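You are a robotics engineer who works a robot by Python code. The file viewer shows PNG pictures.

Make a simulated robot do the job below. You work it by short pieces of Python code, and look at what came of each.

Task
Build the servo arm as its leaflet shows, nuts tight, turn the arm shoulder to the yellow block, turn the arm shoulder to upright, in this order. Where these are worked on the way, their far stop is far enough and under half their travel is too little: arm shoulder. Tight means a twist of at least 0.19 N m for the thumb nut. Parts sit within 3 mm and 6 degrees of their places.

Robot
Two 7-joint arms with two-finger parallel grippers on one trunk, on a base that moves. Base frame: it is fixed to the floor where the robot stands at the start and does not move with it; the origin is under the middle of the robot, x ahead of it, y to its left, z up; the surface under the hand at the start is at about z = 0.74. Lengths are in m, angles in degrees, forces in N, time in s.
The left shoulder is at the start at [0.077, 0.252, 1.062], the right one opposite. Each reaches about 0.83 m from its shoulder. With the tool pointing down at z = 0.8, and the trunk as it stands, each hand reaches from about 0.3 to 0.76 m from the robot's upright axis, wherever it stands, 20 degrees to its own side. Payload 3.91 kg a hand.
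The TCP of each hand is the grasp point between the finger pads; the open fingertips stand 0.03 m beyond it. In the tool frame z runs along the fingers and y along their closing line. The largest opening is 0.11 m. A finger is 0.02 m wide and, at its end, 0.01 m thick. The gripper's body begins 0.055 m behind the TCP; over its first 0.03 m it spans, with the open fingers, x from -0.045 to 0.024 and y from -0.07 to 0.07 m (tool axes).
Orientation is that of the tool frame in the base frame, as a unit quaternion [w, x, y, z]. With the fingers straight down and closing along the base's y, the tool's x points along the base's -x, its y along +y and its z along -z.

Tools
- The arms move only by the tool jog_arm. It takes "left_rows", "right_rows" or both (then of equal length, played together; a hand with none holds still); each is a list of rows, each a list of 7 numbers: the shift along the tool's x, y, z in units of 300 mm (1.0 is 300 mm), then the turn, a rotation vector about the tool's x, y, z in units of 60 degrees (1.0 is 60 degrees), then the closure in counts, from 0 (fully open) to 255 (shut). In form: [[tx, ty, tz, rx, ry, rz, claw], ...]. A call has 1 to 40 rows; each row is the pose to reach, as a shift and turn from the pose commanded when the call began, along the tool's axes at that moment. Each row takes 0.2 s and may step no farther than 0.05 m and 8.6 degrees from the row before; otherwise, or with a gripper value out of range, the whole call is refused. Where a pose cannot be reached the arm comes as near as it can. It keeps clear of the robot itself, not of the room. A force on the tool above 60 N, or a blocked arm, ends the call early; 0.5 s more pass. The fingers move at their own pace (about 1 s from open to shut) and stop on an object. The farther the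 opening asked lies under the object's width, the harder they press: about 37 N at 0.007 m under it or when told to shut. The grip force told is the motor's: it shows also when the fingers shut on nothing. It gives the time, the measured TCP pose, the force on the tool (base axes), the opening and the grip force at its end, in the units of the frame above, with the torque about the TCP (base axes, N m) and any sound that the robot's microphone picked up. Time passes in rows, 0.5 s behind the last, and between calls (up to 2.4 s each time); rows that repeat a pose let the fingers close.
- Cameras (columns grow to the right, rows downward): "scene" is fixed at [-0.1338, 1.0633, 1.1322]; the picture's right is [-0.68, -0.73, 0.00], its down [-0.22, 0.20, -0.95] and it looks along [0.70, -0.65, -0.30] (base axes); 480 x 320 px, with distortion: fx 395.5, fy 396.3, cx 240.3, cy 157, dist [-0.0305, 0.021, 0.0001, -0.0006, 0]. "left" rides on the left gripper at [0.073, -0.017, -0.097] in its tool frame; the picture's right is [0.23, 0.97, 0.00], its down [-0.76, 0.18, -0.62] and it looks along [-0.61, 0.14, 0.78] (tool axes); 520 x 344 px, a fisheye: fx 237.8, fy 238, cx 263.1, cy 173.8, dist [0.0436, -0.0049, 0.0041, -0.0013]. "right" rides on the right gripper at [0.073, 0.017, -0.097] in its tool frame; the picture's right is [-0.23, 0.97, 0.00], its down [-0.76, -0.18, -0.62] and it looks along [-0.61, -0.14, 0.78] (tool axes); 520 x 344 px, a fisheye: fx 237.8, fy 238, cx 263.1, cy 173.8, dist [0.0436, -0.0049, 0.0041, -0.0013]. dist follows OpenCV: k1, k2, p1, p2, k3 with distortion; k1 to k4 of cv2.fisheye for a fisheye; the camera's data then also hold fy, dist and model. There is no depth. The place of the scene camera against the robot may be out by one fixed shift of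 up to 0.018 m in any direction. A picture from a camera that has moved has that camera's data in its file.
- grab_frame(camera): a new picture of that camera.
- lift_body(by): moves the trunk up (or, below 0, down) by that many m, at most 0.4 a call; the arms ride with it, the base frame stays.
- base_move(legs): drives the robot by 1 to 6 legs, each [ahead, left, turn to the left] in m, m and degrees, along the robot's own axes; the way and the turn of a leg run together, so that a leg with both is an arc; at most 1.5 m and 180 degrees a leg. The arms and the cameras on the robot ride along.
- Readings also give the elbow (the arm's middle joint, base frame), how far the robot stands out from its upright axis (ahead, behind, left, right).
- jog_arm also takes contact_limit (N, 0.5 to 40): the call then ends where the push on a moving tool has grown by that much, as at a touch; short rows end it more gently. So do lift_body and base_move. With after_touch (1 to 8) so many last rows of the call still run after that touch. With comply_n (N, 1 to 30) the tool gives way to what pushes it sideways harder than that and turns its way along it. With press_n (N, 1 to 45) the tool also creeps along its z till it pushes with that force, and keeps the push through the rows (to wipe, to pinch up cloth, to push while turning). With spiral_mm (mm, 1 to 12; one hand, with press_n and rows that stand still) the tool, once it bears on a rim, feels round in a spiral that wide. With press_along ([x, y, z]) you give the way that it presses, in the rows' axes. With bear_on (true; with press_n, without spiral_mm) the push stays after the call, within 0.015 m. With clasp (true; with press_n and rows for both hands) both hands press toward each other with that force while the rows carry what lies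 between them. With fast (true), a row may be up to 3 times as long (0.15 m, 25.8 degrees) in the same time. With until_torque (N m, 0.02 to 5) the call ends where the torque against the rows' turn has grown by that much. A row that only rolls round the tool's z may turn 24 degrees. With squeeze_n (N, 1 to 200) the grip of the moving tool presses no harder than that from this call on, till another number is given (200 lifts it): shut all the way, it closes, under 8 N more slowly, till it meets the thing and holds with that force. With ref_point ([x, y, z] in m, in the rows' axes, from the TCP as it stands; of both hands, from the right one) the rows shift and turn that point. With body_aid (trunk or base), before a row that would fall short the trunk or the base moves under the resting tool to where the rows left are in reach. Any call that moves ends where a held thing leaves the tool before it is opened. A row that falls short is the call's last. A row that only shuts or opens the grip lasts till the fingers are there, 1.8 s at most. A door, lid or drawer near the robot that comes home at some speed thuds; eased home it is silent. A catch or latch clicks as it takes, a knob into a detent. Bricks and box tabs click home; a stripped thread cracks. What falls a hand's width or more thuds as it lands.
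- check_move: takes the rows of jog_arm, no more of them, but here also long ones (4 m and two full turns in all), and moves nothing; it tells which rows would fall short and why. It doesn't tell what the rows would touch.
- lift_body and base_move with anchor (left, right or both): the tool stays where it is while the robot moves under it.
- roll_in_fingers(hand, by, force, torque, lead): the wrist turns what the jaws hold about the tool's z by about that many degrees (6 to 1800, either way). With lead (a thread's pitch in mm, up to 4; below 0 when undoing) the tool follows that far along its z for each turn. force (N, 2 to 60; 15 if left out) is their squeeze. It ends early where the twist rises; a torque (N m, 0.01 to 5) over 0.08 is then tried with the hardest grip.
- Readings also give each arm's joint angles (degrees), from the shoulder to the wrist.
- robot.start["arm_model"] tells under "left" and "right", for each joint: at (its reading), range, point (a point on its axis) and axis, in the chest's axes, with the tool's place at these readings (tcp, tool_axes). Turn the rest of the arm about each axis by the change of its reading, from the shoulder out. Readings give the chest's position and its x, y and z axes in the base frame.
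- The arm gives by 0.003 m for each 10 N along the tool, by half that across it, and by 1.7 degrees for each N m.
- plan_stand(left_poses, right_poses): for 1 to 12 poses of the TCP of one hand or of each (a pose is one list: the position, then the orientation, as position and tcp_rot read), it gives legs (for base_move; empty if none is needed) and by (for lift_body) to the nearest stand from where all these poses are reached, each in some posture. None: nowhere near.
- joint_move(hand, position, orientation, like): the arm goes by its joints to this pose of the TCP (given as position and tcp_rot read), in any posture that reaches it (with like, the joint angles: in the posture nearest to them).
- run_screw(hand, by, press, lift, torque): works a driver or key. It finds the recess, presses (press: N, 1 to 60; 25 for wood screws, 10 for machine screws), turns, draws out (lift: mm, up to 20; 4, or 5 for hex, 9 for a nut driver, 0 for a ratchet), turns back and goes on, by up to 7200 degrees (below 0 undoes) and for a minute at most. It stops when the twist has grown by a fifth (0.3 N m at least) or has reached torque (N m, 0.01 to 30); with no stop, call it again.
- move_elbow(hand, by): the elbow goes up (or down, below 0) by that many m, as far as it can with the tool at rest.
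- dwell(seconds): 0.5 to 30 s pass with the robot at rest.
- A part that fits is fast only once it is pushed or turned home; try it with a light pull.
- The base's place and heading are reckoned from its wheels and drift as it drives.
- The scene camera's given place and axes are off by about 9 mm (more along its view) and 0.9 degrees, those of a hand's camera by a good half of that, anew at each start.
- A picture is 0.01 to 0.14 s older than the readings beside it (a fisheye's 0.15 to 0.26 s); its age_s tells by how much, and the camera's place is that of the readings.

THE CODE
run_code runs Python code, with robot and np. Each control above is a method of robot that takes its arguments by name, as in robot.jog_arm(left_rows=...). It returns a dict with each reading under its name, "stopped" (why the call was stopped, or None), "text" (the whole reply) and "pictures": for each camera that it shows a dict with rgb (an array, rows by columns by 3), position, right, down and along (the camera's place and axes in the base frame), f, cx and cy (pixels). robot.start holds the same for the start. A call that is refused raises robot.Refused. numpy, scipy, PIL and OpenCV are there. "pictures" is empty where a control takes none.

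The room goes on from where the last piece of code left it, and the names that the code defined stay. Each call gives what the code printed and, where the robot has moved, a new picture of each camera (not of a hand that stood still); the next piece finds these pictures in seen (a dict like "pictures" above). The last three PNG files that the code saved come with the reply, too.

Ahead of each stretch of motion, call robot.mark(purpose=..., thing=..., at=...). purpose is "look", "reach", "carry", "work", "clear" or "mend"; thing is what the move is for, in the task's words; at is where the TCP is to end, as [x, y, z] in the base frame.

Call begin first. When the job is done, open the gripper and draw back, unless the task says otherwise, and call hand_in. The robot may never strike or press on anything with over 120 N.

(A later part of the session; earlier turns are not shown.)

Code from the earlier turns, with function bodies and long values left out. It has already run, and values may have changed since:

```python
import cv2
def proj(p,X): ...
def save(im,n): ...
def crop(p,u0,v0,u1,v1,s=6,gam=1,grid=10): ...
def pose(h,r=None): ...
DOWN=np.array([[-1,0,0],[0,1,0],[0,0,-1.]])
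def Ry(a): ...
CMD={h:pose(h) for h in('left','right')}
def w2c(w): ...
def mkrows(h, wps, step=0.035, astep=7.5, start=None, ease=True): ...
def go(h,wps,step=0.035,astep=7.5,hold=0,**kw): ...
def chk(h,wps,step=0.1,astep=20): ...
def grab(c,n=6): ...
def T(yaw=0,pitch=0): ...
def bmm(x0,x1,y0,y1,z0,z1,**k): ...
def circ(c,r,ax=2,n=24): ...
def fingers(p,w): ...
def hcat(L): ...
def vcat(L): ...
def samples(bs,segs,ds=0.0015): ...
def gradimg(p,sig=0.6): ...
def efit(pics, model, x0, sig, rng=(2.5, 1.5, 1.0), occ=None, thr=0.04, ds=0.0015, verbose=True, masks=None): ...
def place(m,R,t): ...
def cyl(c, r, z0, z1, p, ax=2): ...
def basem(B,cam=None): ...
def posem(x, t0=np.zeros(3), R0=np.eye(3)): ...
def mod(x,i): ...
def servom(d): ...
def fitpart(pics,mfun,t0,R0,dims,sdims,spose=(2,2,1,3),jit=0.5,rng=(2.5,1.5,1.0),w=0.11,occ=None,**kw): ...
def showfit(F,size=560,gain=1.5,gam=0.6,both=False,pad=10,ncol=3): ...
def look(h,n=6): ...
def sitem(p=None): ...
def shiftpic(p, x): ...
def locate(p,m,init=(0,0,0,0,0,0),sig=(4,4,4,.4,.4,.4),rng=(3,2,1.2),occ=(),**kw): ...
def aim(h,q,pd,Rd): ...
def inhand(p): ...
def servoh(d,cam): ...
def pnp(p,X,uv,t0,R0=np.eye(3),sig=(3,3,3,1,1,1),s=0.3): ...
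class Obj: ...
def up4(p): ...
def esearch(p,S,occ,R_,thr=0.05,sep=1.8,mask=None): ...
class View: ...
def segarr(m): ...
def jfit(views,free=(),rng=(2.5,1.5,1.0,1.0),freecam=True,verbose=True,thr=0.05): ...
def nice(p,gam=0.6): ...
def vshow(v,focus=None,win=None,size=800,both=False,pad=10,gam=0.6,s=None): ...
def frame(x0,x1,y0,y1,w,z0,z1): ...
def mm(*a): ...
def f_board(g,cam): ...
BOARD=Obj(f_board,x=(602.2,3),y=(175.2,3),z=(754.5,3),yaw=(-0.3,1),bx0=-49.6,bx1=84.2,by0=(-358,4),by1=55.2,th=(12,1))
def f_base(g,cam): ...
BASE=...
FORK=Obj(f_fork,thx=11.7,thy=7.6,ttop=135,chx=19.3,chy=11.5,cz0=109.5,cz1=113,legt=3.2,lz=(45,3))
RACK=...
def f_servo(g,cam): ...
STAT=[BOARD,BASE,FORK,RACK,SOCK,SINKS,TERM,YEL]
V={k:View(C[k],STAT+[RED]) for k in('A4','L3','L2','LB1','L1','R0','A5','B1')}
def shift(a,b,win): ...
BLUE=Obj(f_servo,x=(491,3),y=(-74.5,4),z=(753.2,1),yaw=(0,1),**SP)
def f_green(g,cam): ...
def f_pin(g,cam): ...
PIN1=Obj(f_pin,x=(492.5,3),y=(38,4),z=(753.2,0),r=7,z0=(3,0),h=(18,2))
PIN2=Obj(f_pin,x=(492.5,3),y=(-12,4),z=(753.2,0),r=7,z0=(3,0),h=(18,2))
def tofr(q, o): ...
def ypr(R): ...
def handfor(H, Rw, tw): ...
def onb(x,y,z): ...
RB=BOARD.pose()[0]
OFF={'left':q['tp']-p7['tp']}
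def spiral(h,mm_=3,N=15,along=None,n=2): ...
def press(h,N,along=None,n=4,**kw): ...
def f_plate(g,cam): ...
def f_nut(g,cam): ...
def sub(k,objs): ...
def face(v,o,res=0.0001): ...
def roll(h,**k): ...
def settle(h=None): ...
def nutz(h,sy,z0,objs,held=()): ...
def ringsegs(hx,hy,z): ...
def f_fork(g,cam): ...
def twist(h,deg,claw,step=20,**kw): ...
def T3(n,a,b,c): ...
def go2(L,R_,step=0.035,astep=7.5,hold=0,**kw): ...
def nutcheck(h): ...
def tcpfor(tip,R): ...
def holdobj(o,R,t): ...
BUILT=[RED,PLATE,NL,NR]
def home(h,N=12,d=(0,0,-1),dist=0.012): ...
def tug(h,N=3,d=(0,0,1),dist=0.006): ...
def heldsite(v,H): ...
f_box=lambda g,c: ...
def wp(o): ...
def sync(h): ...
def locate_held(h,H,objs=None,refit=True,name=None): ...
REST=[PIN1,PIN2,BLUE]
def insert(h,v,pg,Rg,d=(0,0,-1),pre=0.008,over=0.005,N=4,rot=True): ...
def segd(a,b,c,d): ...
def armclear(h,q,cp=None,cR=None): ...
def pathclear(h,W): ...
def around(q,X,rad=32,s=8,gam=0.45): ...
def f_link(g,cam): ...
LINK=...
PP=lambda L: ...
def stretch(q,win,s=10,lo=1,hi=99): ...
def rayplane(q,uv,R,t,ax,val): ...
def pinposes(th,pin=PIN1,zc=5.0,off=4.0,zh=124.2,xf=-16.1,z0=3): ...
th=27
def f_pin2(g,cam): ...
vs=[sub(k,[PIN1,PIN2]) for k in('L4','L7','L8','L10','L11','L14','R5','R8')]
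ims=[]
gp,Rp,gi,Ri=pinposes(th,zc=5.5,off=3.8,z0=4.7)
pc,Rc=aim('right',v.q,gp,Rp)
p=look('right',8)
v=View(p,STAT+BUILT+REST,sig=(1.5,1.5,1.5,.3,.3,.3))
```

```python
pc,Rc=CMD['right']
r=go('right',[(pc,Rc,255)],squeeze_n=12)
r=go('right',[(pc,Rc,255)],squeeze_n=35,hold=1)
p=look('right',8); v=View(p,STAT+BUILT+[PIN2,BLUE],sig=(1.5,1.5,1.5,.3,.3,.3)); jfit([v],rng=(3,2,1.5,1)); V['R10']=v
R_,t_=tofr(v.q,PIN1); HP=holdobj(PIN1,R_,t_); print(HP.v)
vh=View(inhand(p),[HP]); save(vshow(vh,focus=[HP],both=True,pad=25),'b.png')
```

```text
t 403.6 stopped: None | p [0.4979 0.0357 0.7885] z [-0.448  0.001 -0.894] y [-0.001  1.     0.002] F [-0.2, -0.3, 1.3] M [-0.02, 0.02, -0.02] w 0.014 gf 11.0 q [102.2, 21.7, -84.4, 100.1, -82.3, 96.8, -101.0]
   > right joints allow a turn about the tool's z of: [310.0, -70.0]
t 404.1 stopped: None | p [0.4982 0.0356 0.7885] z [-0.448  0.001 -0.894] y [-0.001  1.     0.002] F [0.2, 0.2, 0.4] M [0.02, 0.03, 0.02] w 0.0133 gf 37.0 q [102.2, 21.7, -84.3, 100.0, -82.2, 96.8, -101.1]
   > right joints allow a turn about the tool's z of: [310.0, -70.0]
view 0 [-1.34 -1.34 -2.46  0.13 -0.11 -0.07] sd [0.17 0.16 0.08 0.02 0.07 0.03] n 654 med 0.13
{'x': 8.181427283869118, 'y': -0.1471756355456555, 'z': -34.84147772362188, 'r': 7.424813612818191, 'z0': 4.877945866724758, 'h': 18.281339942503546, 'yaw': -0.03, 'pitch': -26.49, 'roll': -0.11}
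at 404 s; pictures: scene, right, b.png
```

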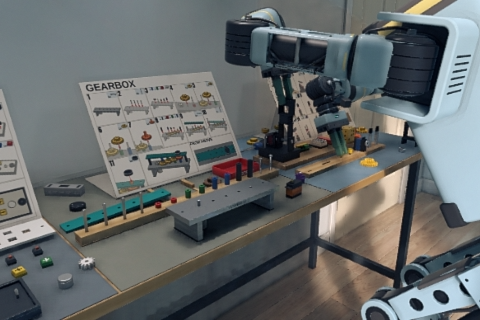

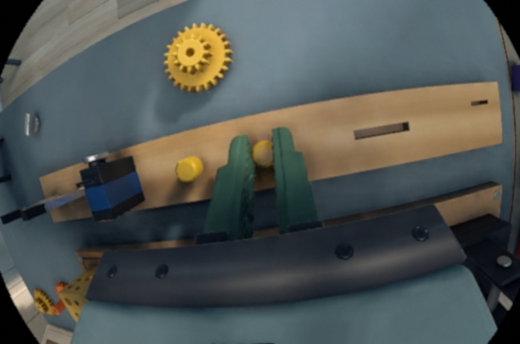

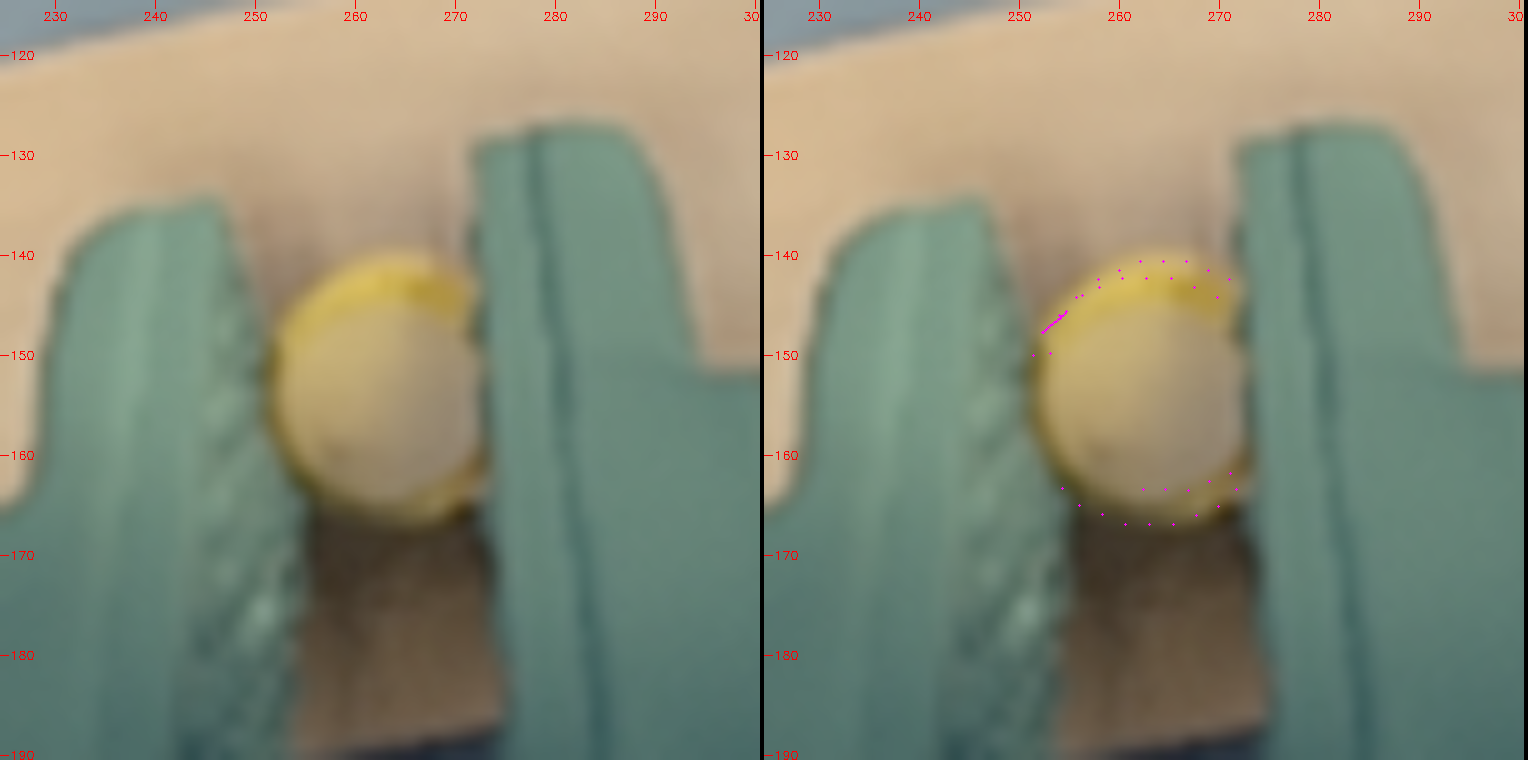

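```python
gi,Ri=handfor(HP,RB@Ry(-90),onb(-16.1+4.9,0,124.2)); print(gi,ypr(Ri@DOWN))
pc,Rc=CMD['right']
Wp=[(pc+[0,0,0.024],Rc,None,0.012),(pc+[0.003,0.03,0.06],T(0,-10),None),([0.515,0.13,0.878],T(0,28),None),(gi-[0.026,0,0],Ri,None)]
chk('right',Wp)
robot.mark(purpose='carry',thing='first yellow pin',at=[float(a) for a in gi])
r=go('right',Wp,hold=2)
p=look('right',10); v=View(p,STAT+BUILT,sig=(1.5,1.5,1.5,.3,.3,.3),held=[HP]); jfit([v],rng=(4,2.5,1.5,1)); V['R11']=v
heldsite(v,HP)
save(vshow(v,win=(130,0,400,260),size=900,both=True),'a.png')
ps=grab('scene',20); save(crop(ps,270,90,340,160,12,gam=0.7),'b.png')
pl=look('left',8); save(crop(nice(pl,0.6),180,40,360,220,5),'c.png')
```

```text
[0.55513002 0.17487533 0.88778583] [  0.04 -63.51  -0.06]
every row is in reach
t 407.8 stopped: None | p [0.5309 0.1752 0.8881] z [ 0.896 -0.001 -0.445] y [0.002 1.    0.001] F [0.0, 0.2, -0.3] M [0.0, -0.02, -0.02] w 0.0133 gf 36.3 q [130.7, -12.0, -111.4, 116.1, -141.3, 108.0, -49.7]
   > right joints allow a turn about the tool's z of: [230.0, 0.0]
view 0 [ 0.9  -1.15  0.04  0.28  0.35 -0.05] sd [0.15 0.14 0.27 0.04 0.07 0.02] n 829 med 0.28
held part in site [-36.9  -1.1 124.5] [-29.24 -89.65  29.3 ]
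at 408 s; pictures: scene, right, a.png, b.png, c.png
```

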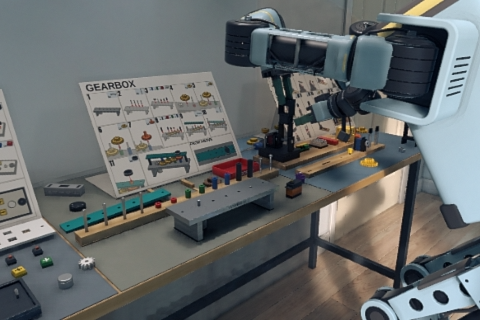

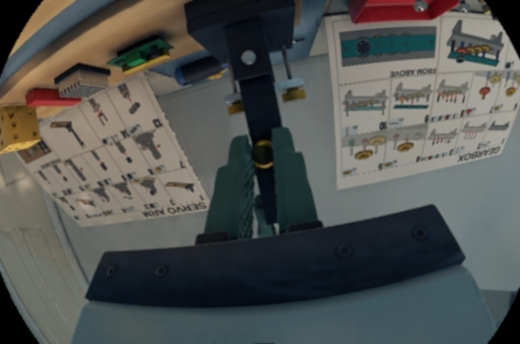

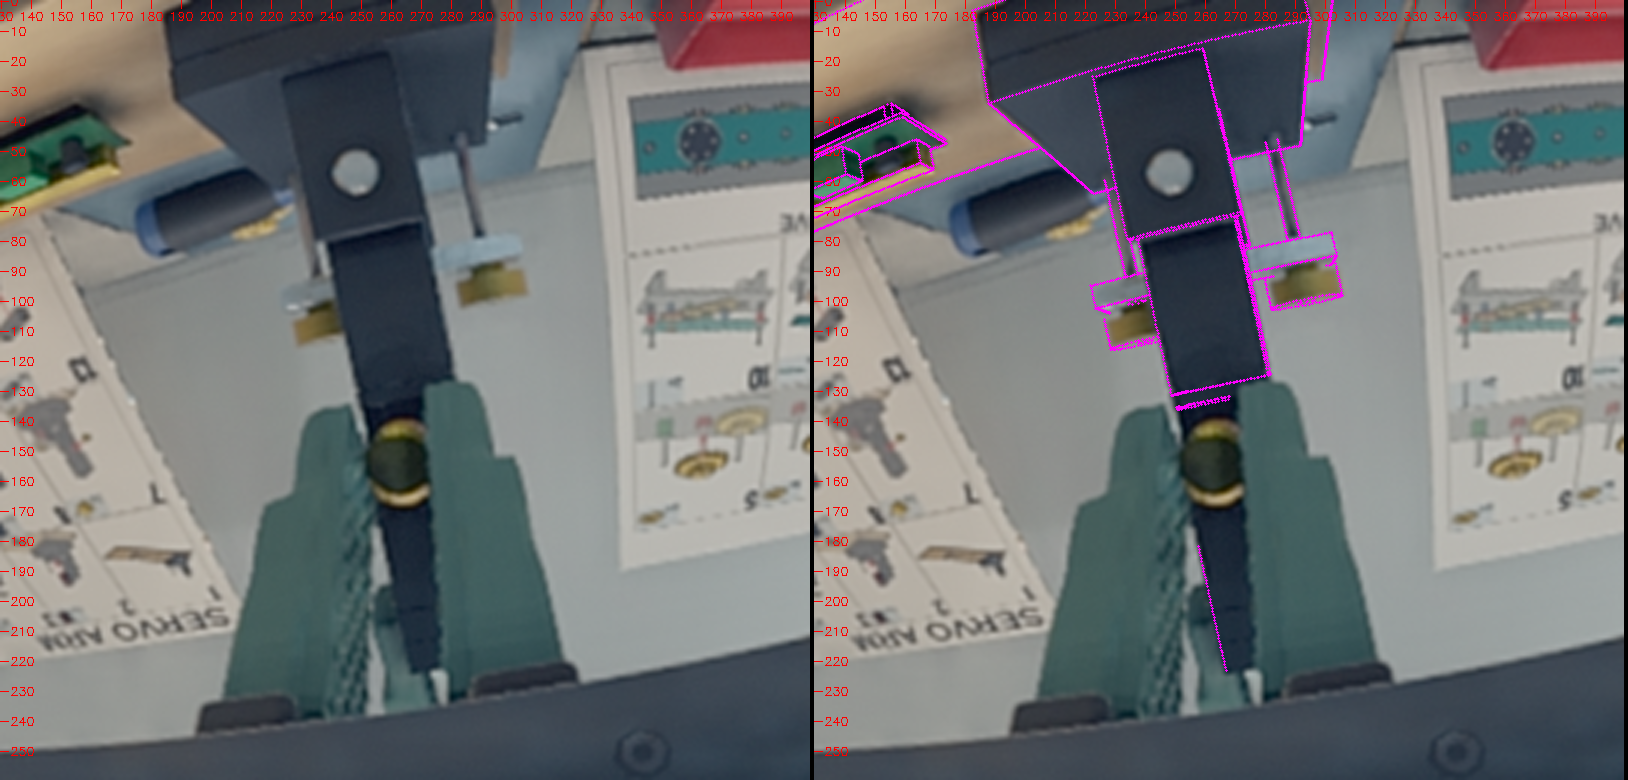

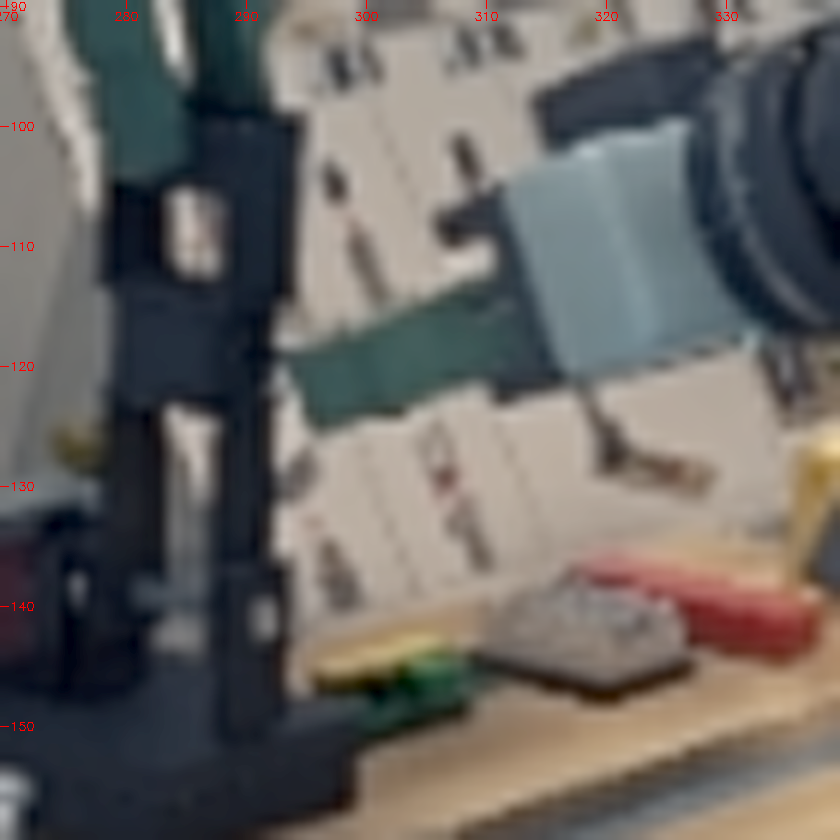

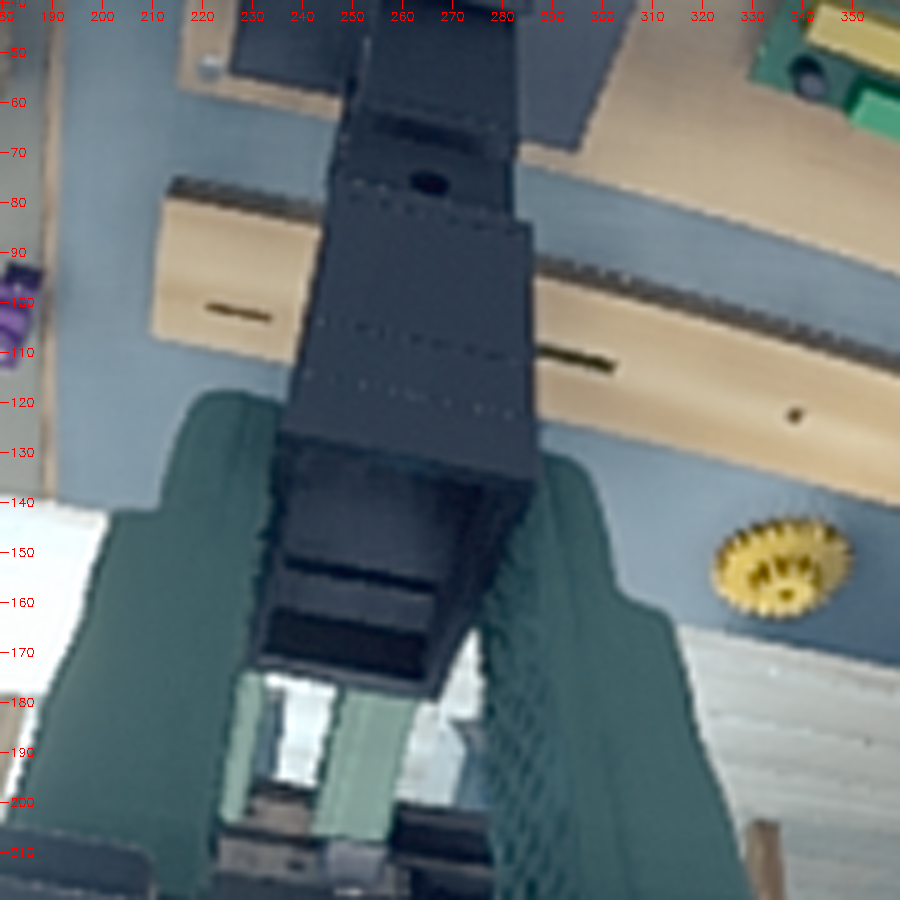

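```python
p=look('right',20)
v=View(p,[BASE,FORK,LINK],sig=(1.5,1.5,1.5,.2,.2,.2),held=[HP],x=V['R11'].x); jfit([v],rng=(2,1.5,1,1),thr=0.03); V['R11b']=v
vh=View(inhand(p),[HP])
heldsite(v,HP)
save(vshow(v,win=(215,40,305,230),size=1100,both=True,gam=0.45),'a.png')
save(vshow(vh,focus=[HP],both=True,pad=12,gam=0.5),'b.png')
Xs=np.array([onb(-16.1,0,124.2),onb(-16.1,0,113.6),onb(-21.5,0,135.6),onb(-19.3,0,113)]); print(proj(v.q,Xs)); print(v.q['position'])
```

```text
view 0 [ 0.64 -1.3   0.21  0.38  0.35 -0.29] sd [0.25 0.21 0.38 0.06 0.11 0.05] n 432 med 0.25
held part in site [-37.2  -0.9 124.7] [ 12.21 -89.68 -12.04]
[[268.66979232 146.71057061]
 [265.79679851 132.7265618 ]
 [271.28988165 162.78650548]
 [265.2809621  132.11569013]]
[0.40918089 0.19031257 0.86397402]
at 408 s; pictures: a.png, b.png
```

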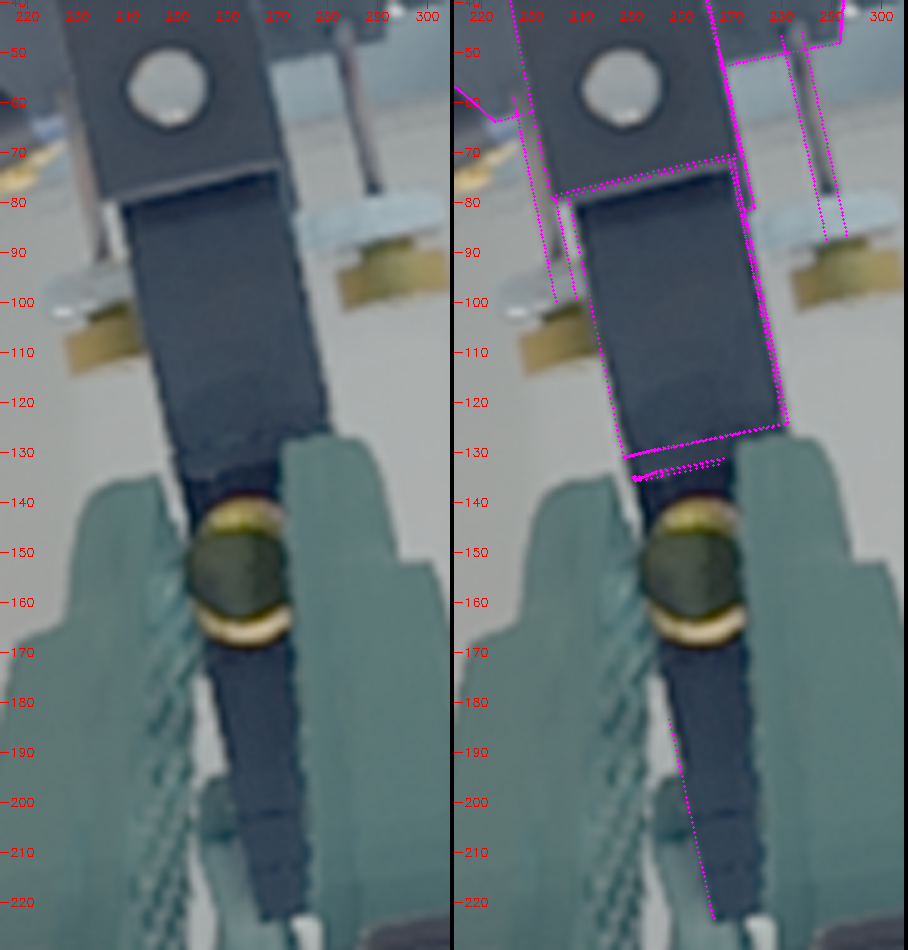

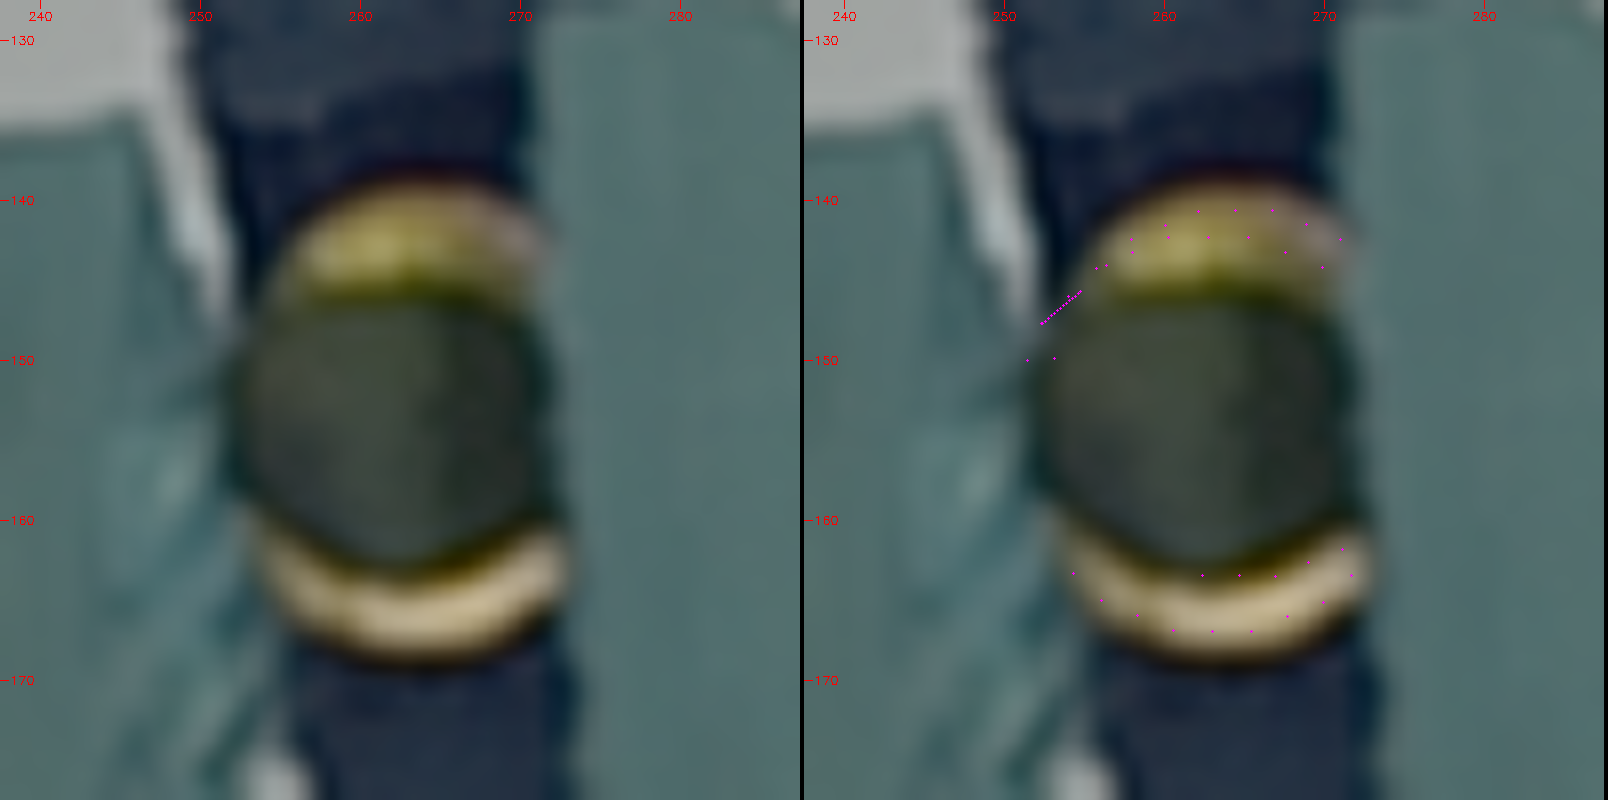

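```python
OFF['right']=v.q['tp']-pose('right')[0]
sync('right')
Rw,tw=heldsite(v,HP)
d=RB@(np.array([-0.0112,0,0.1242])-tw); pg=v.q['tp']+d; print(d)
pc=CMD['right'][0]+d
r=go('right',[(pc-[0.019,0,0],None,None,0.003),(pc+[0.004,0,0],None,None,0.003)],contact_limit=4)
print('from goal',np.round((pose('right')[0]+OFF['right']-pg)*1e3,1), r['left_ft_force'])
```

```text
held part in site [-37.2  -0.9 124.7] [ 12.21 -89.68 -12.04]
[ 0.02596807  0.00081715 -0.00047991]
t 409.5 stopped: stopped in row 6 (right hand): the force on the tool changed by as much as was asked; the commanded pose now lies on the row's line, as far along as the tool got | p [0.5392 0.175  0.8856] z [ 0.895 -0.004 -0.446] y [0.004 1.    0.   ] F [0.5, 0.3, 0.9] M [-0.01, -0.05, 0.02] w 0.0133 gf 37.1 q [131.9, -11.8, -112.4, 114.9, -140.8, 105.5, -49.6]
   > right joints allow a turn about the tool's z of: [240.0, 0.0]
   > stopped in row 6 (right hand): the force on the tool changed by as much as was asked; the commanded pose now lies on the row's line, as far along as the tool got
from goal [-17.7  -1.   -2. ] [1.1, -0.4, 0.0]
at 409 s; pictures: scene, right
```

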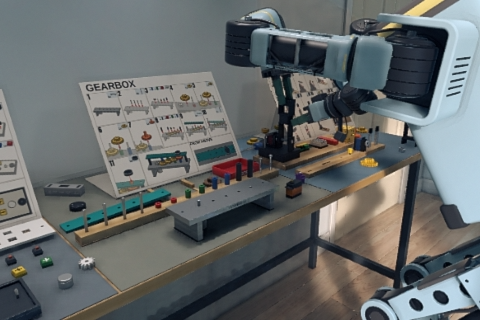

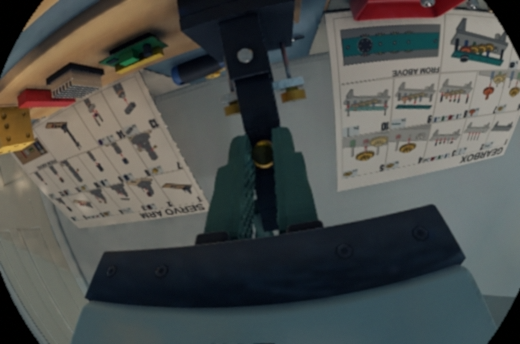

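```python
def locp(h,H,objs,x=None,name=None,n=14):
    p=look(h,n); kw={} if x is None else {'x':x}
    v=View(p,objs,sig=(1.5,1.5,1.5,.2,.2,.2),held=[H],**kw); jfit([v],rng=(3,2,1.5,1,1),thr=0.03); OFF[h]=v.q['tp']-pose(h)[0]
    if name: V[name]=v
    Rw,tw=heldsite(v,H); return v,Rw,tw
v,Rw,tw=locp('right',HP,[BASE,FORK,LINK],x=V['R11b'].x,name='R12')
save(vshow(v,win=(215,40,305,230),size=1000,both=True,gam=0.45),'a.png')
```

```text
view 0 [ 0.18 -0.54  0.84  0.2   0.18 -0.21] sd [0.25 0.25 0.34 0.07 0.1  0.06] n 283 med 0.25
held part in site [-27.4   0.5 123.7] [ 36.9  -89.81 -36.9 ]
at 409 s; pictures: a.png
```

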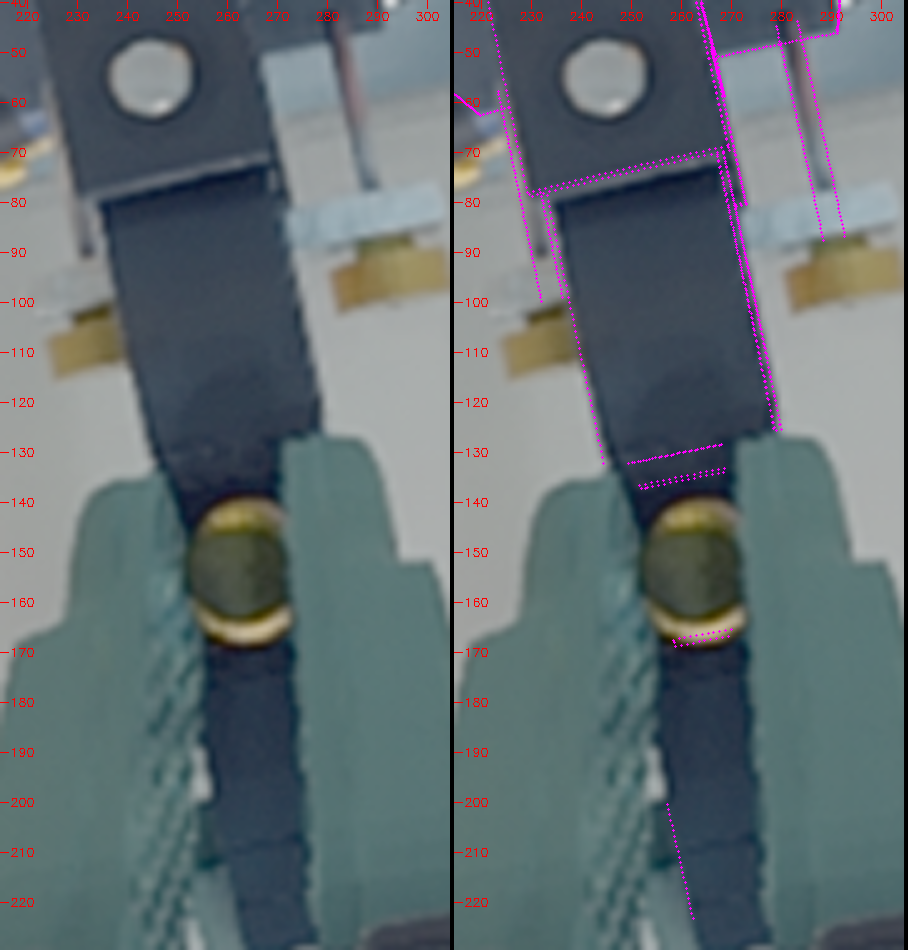

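```python
robot.mark(purpose='work',thing='first yellow pin',at=[float(a) for a in pg])
r=spiral('right',3,10,along=(1,0,0))
print('from goal',np.round((pose('right')[0]+OFF['right']-pg)*1e3,1), r['left_ft_force'])
```

```text
t 412.2 stopped: stopped in row 2 (right hand): it sank and bears again, or is held from two sides; the commanded pose is now the measured one | p [0.5488 0.1742 0.8865] z [ 0.894  0.    -0.447] y [0. 1. 0.] F [0.1, 0.0, 0.0] M [0.02, -0.03, -0.01] w 0.0133 gf 36.8 q [132.4, -11.0, -112.6, 114.1, -141.1, 103.8, -50.6]
   > right joints allow a turn about the tool's z of: [240.0, 0.0]
   > the right tool went since the first touch: [0.0092, -0.0003, 0.0007]
   > stopped in row 2 (right hand): it sank and bears again, or is held from two sides; the commanded pose is now the measured one
from goal [-6.6 -0.2  0.3] [0.5, 0.2, 0.4]
at 412 s; pictures: scene, right
```

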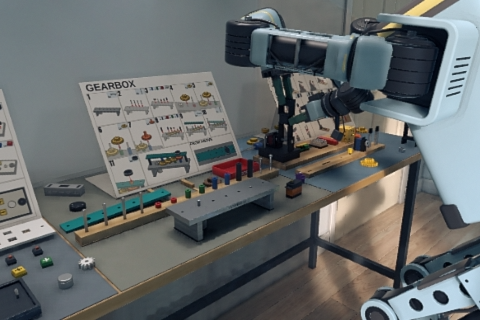

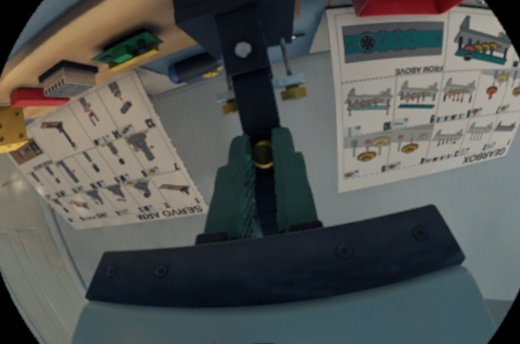

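```python
r=home('right',16,d=(1,0,0),dist=0.016)
print('from goal',np.round((pose('right')[0]+OFF['right']-pg)*1e3,1), r['left_ft_force'])
v,Rw,tw=locp('right',HP,[BASE,FORK,LINK],x=V['R12'].x,name='R13')
vh=View(inhand(v.p),[HP]); save(vshow(vh,focus=[HP],both=True,pad=12,gam=0.5),'b.png')
ps=grab('scene',20); save(crop(ps,270,95,320,140,16,gam=0.7),'a.png')
```

```text
t 413.9 stopped: stopped in row 6 (right hand): the force on the tool changed by as much as was asked; the commanded pose now lies on the row's line, as far along as the tool got | p [0.5534 0.175  0.8874] z [ 0.892 -0.003 -0.453] y [ 0.002  1.    -0.003] F [-2.4, -1.8, 0.0] M [-0.02, 0.01, -0.05] w 0.0133 gf 36.8 q [134.8, -11.9, -114.5, 113.2, -138.8, 100.7, -48.9]
   > right joints allow a turn about the tool's z of: [240.0, 0.0]
   > heard: snap
   > stopped in row 6 (right hand): the force on the tool changed by as much as was asked; the commanded pose now lies on the row's line, as far along as the tool got
moved mm [4.6 0.8 0.9]
from goal [-2.   0.6  1.2] [-1.4, -1.6, -0.5]
view 0 [-0.76 -0.58 -0.17  0.02 -0.09 -0.21] sd [0.21 0.2  0.31 0.06 0.1  0.06] n 337 med 0.24
held part in site [-13.3   0.  124.4] [ 40.28 -89.53 -40.3 ]
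at 414 s; pictures: scene, right, b.png, a.png
```

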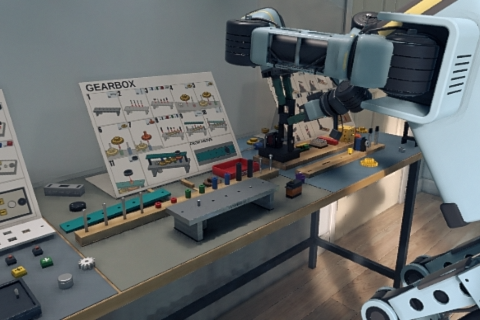

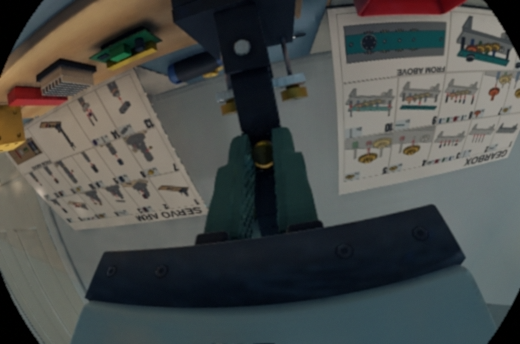

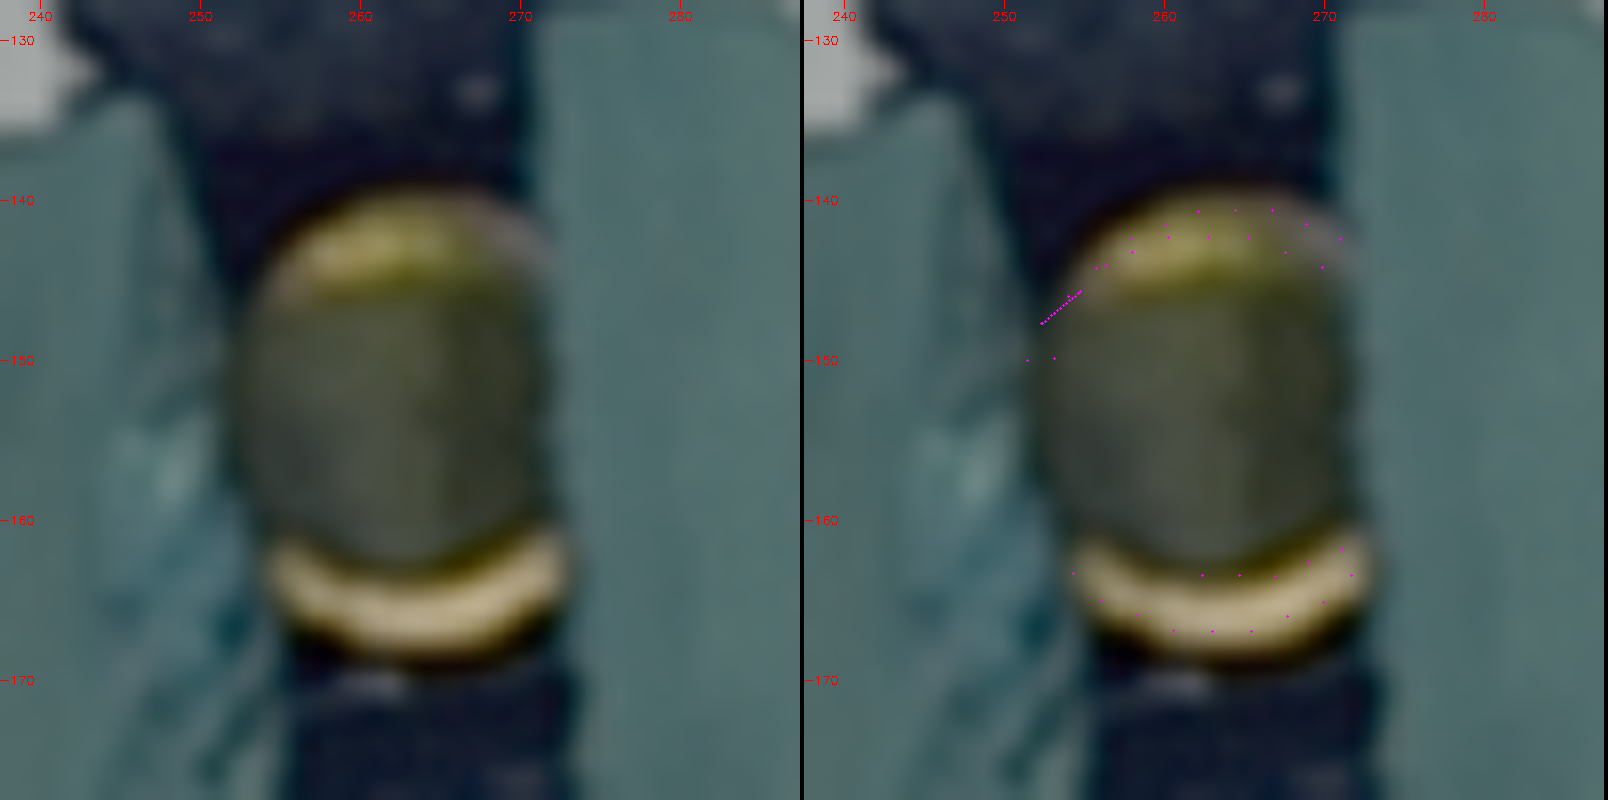

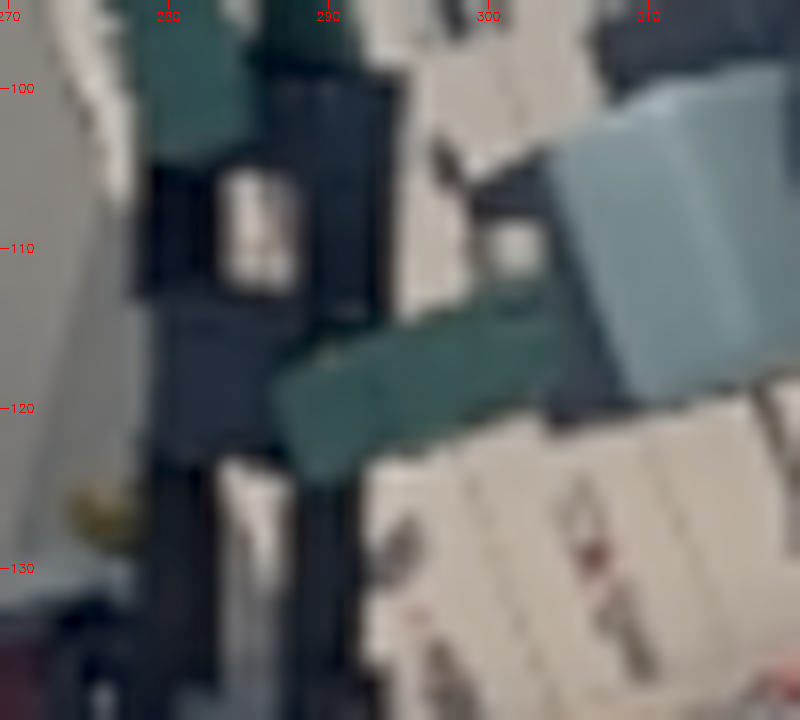

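```python
r=tug('right',3,d=(-1,0,0))
pb=np.array([BLUE.v['x'],BLUE.v['y'],BLUE.v['z']])*1e-3
for pit in(0,10):
    Rb_=T(0,pit); gb=tcpfor(pb+[0.002,0,0.024],Rb_); gb2=gb-pb+onb(0,0,113.6+59.8)
    pc,Rc=CMD['right']
    Wb=[(pc-[0.022,0,-0.004],None,w2c(0.03)),([0.505,0.08,0.89],T(0,40),w2c(0.036)),([0.49,-0.04,0.875],T(0,pit+5),None),(gb+[0,0,0.04],Rb_,None)]
    Wb2=[(gb,Rb_,None),(gb+[0,0,0.03],Rb_,None),([0.51,0.02,0.95],Rb_,None),(gb2+[-0.02,-0.04,0.04],Rb_,None),(gb2+[0,0,0.03],Rb_,None),(gb2,Rb_,None)]
    print(pit,gb,gb2); pathclear('right',Wb+Wb2); chk('right',Wb+Wb2)
```

```text
t 414.9 stopped: stopped in row 3 (right hand): the force on the tool changed by as much as was asked; the commanded pose now lies on the row's line, as far along as the tool got | p [0.5533 0.1748 0.8871] z [ 0.894  0.002 -0.449] y [-0.     1.     0.004] F [0.0, -0.5, -0.5] M [0.02, 0.02, 0.0] w 0.0133 gf 37.1 q [134.7, -11.9, -114.7, 113.5, -139.3, 100.8, -48.3]
   > right joints allow a turn about the tool's z of: [240.0, 0.0]
   > stopped in row 3 (right hand): the force on the tool changed by as much as was asked; the commanded pose now lies on the row's line, as far along as the tool got
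moved mm [-0.1 -0.2 -0.3]
0 [ 0.49261102 -0.07511857  0.80633062] [0.60316276 0.17469379 0.98156763]
[0.531 0.175 0.891] [ 135.  -13. -113.  116. -138.  104.  -46.] 0.0 [0.242 0.165] [ 0.498 -0.06   1.127]
[0.505 0.08  0.89 ] [ 135.    8. -106.  133. -123.   94.  -54.] 0.0 [0.339 0.199] [ 0.512 -0.18   1.133]
[ 0.49  -0.04   0.875] [130.  39. -99. 133. -93.  83. -86.] 0.0 [0.456 0.221] [ 0.46  -0.348  1.1  ]
[ 0.493 -0.075  0.846] [ 127.   45. -102.  131.  -93.   82.  -94.] 0.0 [0.466 0.229] [ 0.44  -0.376  1.083]
[ 0.493 -0.075  0.806] [ 123.   44. -105.  130.  -99.   79.  -94.] 0.0 [0.463 0.218] [ 0.444 -0.372  1.063]
[ 0.493 -0.075  0.836] [ 126.   45. -103.  131.  -94.   81.  -94.] 0.0 [0.466 0.227] [ 0.441 -0.376  1.078]
[0.51 0.02 0.95] [136.  27. -92. 119. -76.  88. -89.] 0.0 [0.428 0.205] [ 0.486 -0.286  1.141]
[0.583 0.135 1.022] [ 141.    5.  -88.   84.  -72.   95. -100.] 0.0 [0.348 0.219] [ 0.501 -0.161  1.176]
[0.603 0.175 1.012] [ 139.   -3.  -89.   72.  -73.   95. -104.] 0.0 [0.304 0.198] [ 0.502 -0.115  1.164]
[0.603 0.175 0.982] [ 137.   -3.  -91.   74.  -75.   92. -103.] 0.0 [0.296 0.172] [ 0.505 -0.115  1.152]
right hand would fall short: row 13, 14 (row 13: the arm would meet the other arm; short by 0.048 m and 0.0 degrees; the last pose is in reach with the trunk moved by -0.15 m; with body_aid the robot looks for a place from which the rows are in reach)
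10 [ 0.48760995 -0.07511857  0.80589308] [0.59816169 0.17469379 0.98113009]
[0.531 0.175 0.891] [ 135.  -13. -113.  116. -138.  104.  -46.] 0.0 [0.242 0.165] [ 0.498 -0.06   1.127]
[0.505 0.08  0.89 ] [ 135.    8. -106.  133. -123.   94.  -54.] 0.0 [0.339 0.199] [ 0.512 -0.18   1.133]
[ 0.49  -0.04   0.875] [ 134.   38. -103.  139. -103.   82.  -78.] 0.0 [0.456 0.236] [ 0.46  -0.344  1.118]
[ 0.488 -0.075  0.846] [ 131.   45. -107.  138. -104.   79.  -85.] 0.0 [0.468 0.244] [ 0.439 -0.377  1.098]
[ 0.488 -0.075  0.806] [ 126.   44. -111.  137. -111.   77.  -84.] 0.0 [0.464 0.235] [ 0.444 -0.373  1.074]
[ 0.488 -0.075  0.836] [ 130.   45. -108.  138. -106.   78.  -85.] 0.0 [0.467 0.242] [ 0.439 -0.377  1.093]
[0.51 0.02 0.95] [140.  27. -94. 125. -84.  85. -83.] 0.0 [0.434 0.221] [ 0.481 -0.286  1.16 ]
[0.578 0.135 1.021] [143.   6. -90.  92. -79.  91. -94.] 0.0 [0.359 0.213] [ 0.497 -0.167  1.186]
[0.598 0.175 1.011] [142.  -1. -91.  82. -80.  90. -98.] 0.0 [0.323 0.2  ] [ 0.498 -0.126  1.18 ]
[0.598 0.175 0.981] [140.  -1. -93.  84. -82.  88. -96.] 0.0 [0.315 0.173] [ 0.502 -0.126  1.168]
right hand would fall short: row 13, 14 (row 13: the arm would meet the other arm; short by 0.028 m and 0.0 degrees; the last pose is in reach with the trunk moved by -0.1 m; with body_aid the robot looks for a place from which the rows are in reach)
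at 415 s; pictures: scene
```

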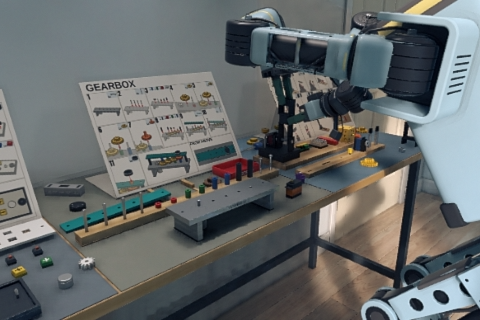

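```python
PIN1.parent=BOARD; PIN1.set(x=(-13.0,1),y=(0,.3),z=(124.3,.5),pitch=(-90,0)); BUILT.append(PIN1); REST=[PIN2,BLUE]
Rb_=T(0,5); gb=tcpfor(pb+[0.002,0,0.024],Rb_)
pl_,Rl_=CMD['left']; pc,Rc=CMD['right']
WL=[(pl_+[0.004,0,0.045],None,None),([0.57,0.26,1.0],T(-152,10),None),([0.47,0.34,0.95],T(-112,3),None),([0.42,0.355,0.875],T(-90,0),None)]
WR=[(pc-[0.022,0,-0.004],None,None),([0.505,0.08,0.89],T(0,40),w2c(0.036)),([0.49,-0.04,0.875],T(0,10),None),(gb+[0,0,0.04],Rb_,None)]
pathclear('left',WL)
rl,_=mkrows('left',WL,0.035,7.5); rr,_=mkrows('right',WR,0.035,7.5); n=max(len(rl),len(rr)); rl+=[rl[-1]]*(n-len(rl)); rr+=[rr[-1]]*(n-len(rr))
txt=robot.check_move(left_rows=rl,right_rows=rr)['text']; print(txt)
if 'every row' in txt:
    robot.mark(purpose='clear',thing='upper arm link and first yellow pin',at=[float(a) for a in WR[0][0]])
    r=go2([(pl_,None,w2c(0.04))],[(pc,None,w2c(0.026))],hold=1)
    robot.mark(purpose='reach',thing='blue servo',at=[float(a) for a in gb])
    r=go2(WL,WR,hold=2)
    p=look('right',10); v=View(p,STAT+BUILT+REST,sig=(1.5,1.5,1.5,.3,.3,.3)); jfit([v],rng=(4,2.5,1.5,1)); V['R14']=v
    save(vshow(v,focus=[BLUE],both=True,pad=25),'a.png')
    L26=look('left',12); save(cv2.resize(nice(L26,0.6)['rgb'],None,fx=2,fy=2,interpolation=cv2.INTER_CUBIC),'b.png')
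```

```text
[0.614 0.174 0.996] [ 132.   20.  -86.   81.  114. -107. -114.] 0.0 [0.253 0.173] [0.504 0.428 1.125]
[0.57 0.26 1.  ] [135.  41. -86. 106. 113. -99. -84.] 0.0 [0.342 0.204] [0.45  0.538 1.129]
[0.47 0.34 0.95] [135.  65. -89. 136. 105. -93. -40.] 0.0 [0.388 0.233] [0.351 0.631 1.105]
[0.42  0.355 0.875] [ 152.   66. -123.  143.   97.  -78.  -17.] 19.8 [0.39 0.21] [0.333 0.636 1.131]
left hand would fall short: row 15 (row 15: joint 4 at its end (1 is at the shoulder); short by 0.031 m and 7.0 degrees; the last pose is in reach with the trunk moved by 0.1 m; with body_aid the robot looks for a place from which the rows are in reach)
at 415 s; pictures: scene
```

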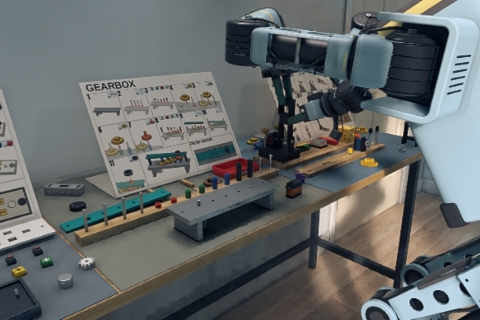

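```python
def chk2(WL,WR):
    rl,_=mkrows('left',WL,0.035,7.5); rr,_=mkrows('right',WR,0.035,7.5); n=max(len(rl),len(rr)); rl+=[rl[-1]]*(n-len(rl)); rr+=[rr[-1]]*(n-len(rr))
    txt=robot.check_move(left_rows=rl,right_rows=rr)['text']; print(txt); return 'every row' in txt
WL=[(pl_+[0.004,0,0.045],None,None),([0.57,0.26,1.0],T(-152,10),None),([0.50,0.35,0.96],T(-110,2),None),([0.475,0.37,0.92],T(-90,0),None)]
pathclear('left',WL)
if chk2(WL,WR):
    robot.mark(purpose='clear',thing='upper arm link and first yellow pin',at=[float(a) for a in WR[0][0]])
    r=go2([(pl_,None,w2c(0.04))],[(pc,None,w2c(0.026))],hold=1)
    robot.mark(purpose='reach',thing='blue servo',at=[float(a) for a in gb])
    r=go2(WL,WR,hold=2)
    p=look('right',10); v=View(p,STAT+BUILT+REST,sig=(1.5,1.5,1.5,.3,.3,.3)); jfit([v],rng=(4,2.5,1.5,1)); V['R14']=v
    save(vshow(v,focus=[BLUE],both=True,pad=25),'a.png')
    L26=look('left',12); save(cv2.resize(nice(L26,0.6)['rgb'],None,fx=2,fy=2,interpolation=cv2.INTER_CUBIC),'b.png')
```

```text
[0.614 0.174 0.996] [ 132.   20.  -86.   81.  114. -107. -114.] 0.0 [0.253 0.173] [0.504 0.428 1.125]
[0.57 0.26 1.  ] [135.  41. -86. 106. 113. -99. -84.] 0.0 [0.342 0.204] [0.45  0.538 1.129]
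[0.5  0.35 0.96] [136.  63. -89. 130. 105. -95. -42.] 0.0 [0.386 0.233] [0.36  0.625 1.11 ]
[0.475 0.37  0.92 ] [133.  69. -93. 137.  98. -92. -22.] 0.0 [0.389 0.226] [0.332 0.643 1.093]
every row is in reach
t 415.6 stopped: None | p [0.6103 0.1738 0.9512] z [-0.304  0.004 -0.953] y [ 0.001 -1.    -0.004] F [-1.0, 0.4, 0.1] M [0.0, 0.02, 0.0] w 0.0399 gf 0.1 q [128.1, 21.3, -87.6, 84.2, 111.3, -102.9, -113.8]
   > left joints allow a turn about the tool's z of: [60.0, -310.0]
   > right joints allow a turn about the tool's z of: [240.0, 0.0]
t 415.6 stopped: None | p [0.5533 0.1748 0.8871] z [ 0.894  0.002 -0.449] y [-0.     1.     0.004] F [0.1, 0.3, -0.5] M [-0.03, 0.02, -0.01] w 0.0264 gf 0.0 q [134.7, -11.9, -114.7, 113.5, -139.3, 100.8, -48.3]
   > left joints allow a turn about the tool's z of: [60.0, -310.0]
   > right joints allow a turn about the tool's z of: [240.0, 0.0]
t 419.1 stopped: None | p [0.4754 0.3717 0.9185] z [-0.001 -0.004 -1.   ] y [ 1.    -0.001 -0.001] F [-0.1, 0.6, 0.1] M [-0.01, 0.01, -0.01] w 0.0399 gf 0.1 q [141.0, 69.3, -101.1, 136.4, 99.5, -89.6, -23.5]
   > left joints allow a turn about the tool's z of: [150.0, -190.0]
   > right joints allow a turn about the tool's z of: [260.0, -80.0]
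t 419.1 stopped: None | p [ 0.4898 -0.0751  0.8468] z [ 0.088 -0.002 -0.996] y [ 0.     1.    -0.002] F [0.3, 0.4, 0.5] M [0.01, 0.0, -0.02] w 0.0361 gf 0.0 q [134.2, 43.8, -108.8, 134.7, -96.3, 76.8, -89.2]
   > left joints allow a turn about the tool's z of: [150.0, -190.0]
   > right joints allow a turn about the tool's z of: [260.0, -80.0]
view 0 [ 1.03 -0.61 -0.11  0.04  0.16  0.01] sd [0.13 0.15 0.18 0.02 0.05 0.03] n 1120 med 0.23
at 419 s; pictures: scene, right, left, a.png, b.png
```

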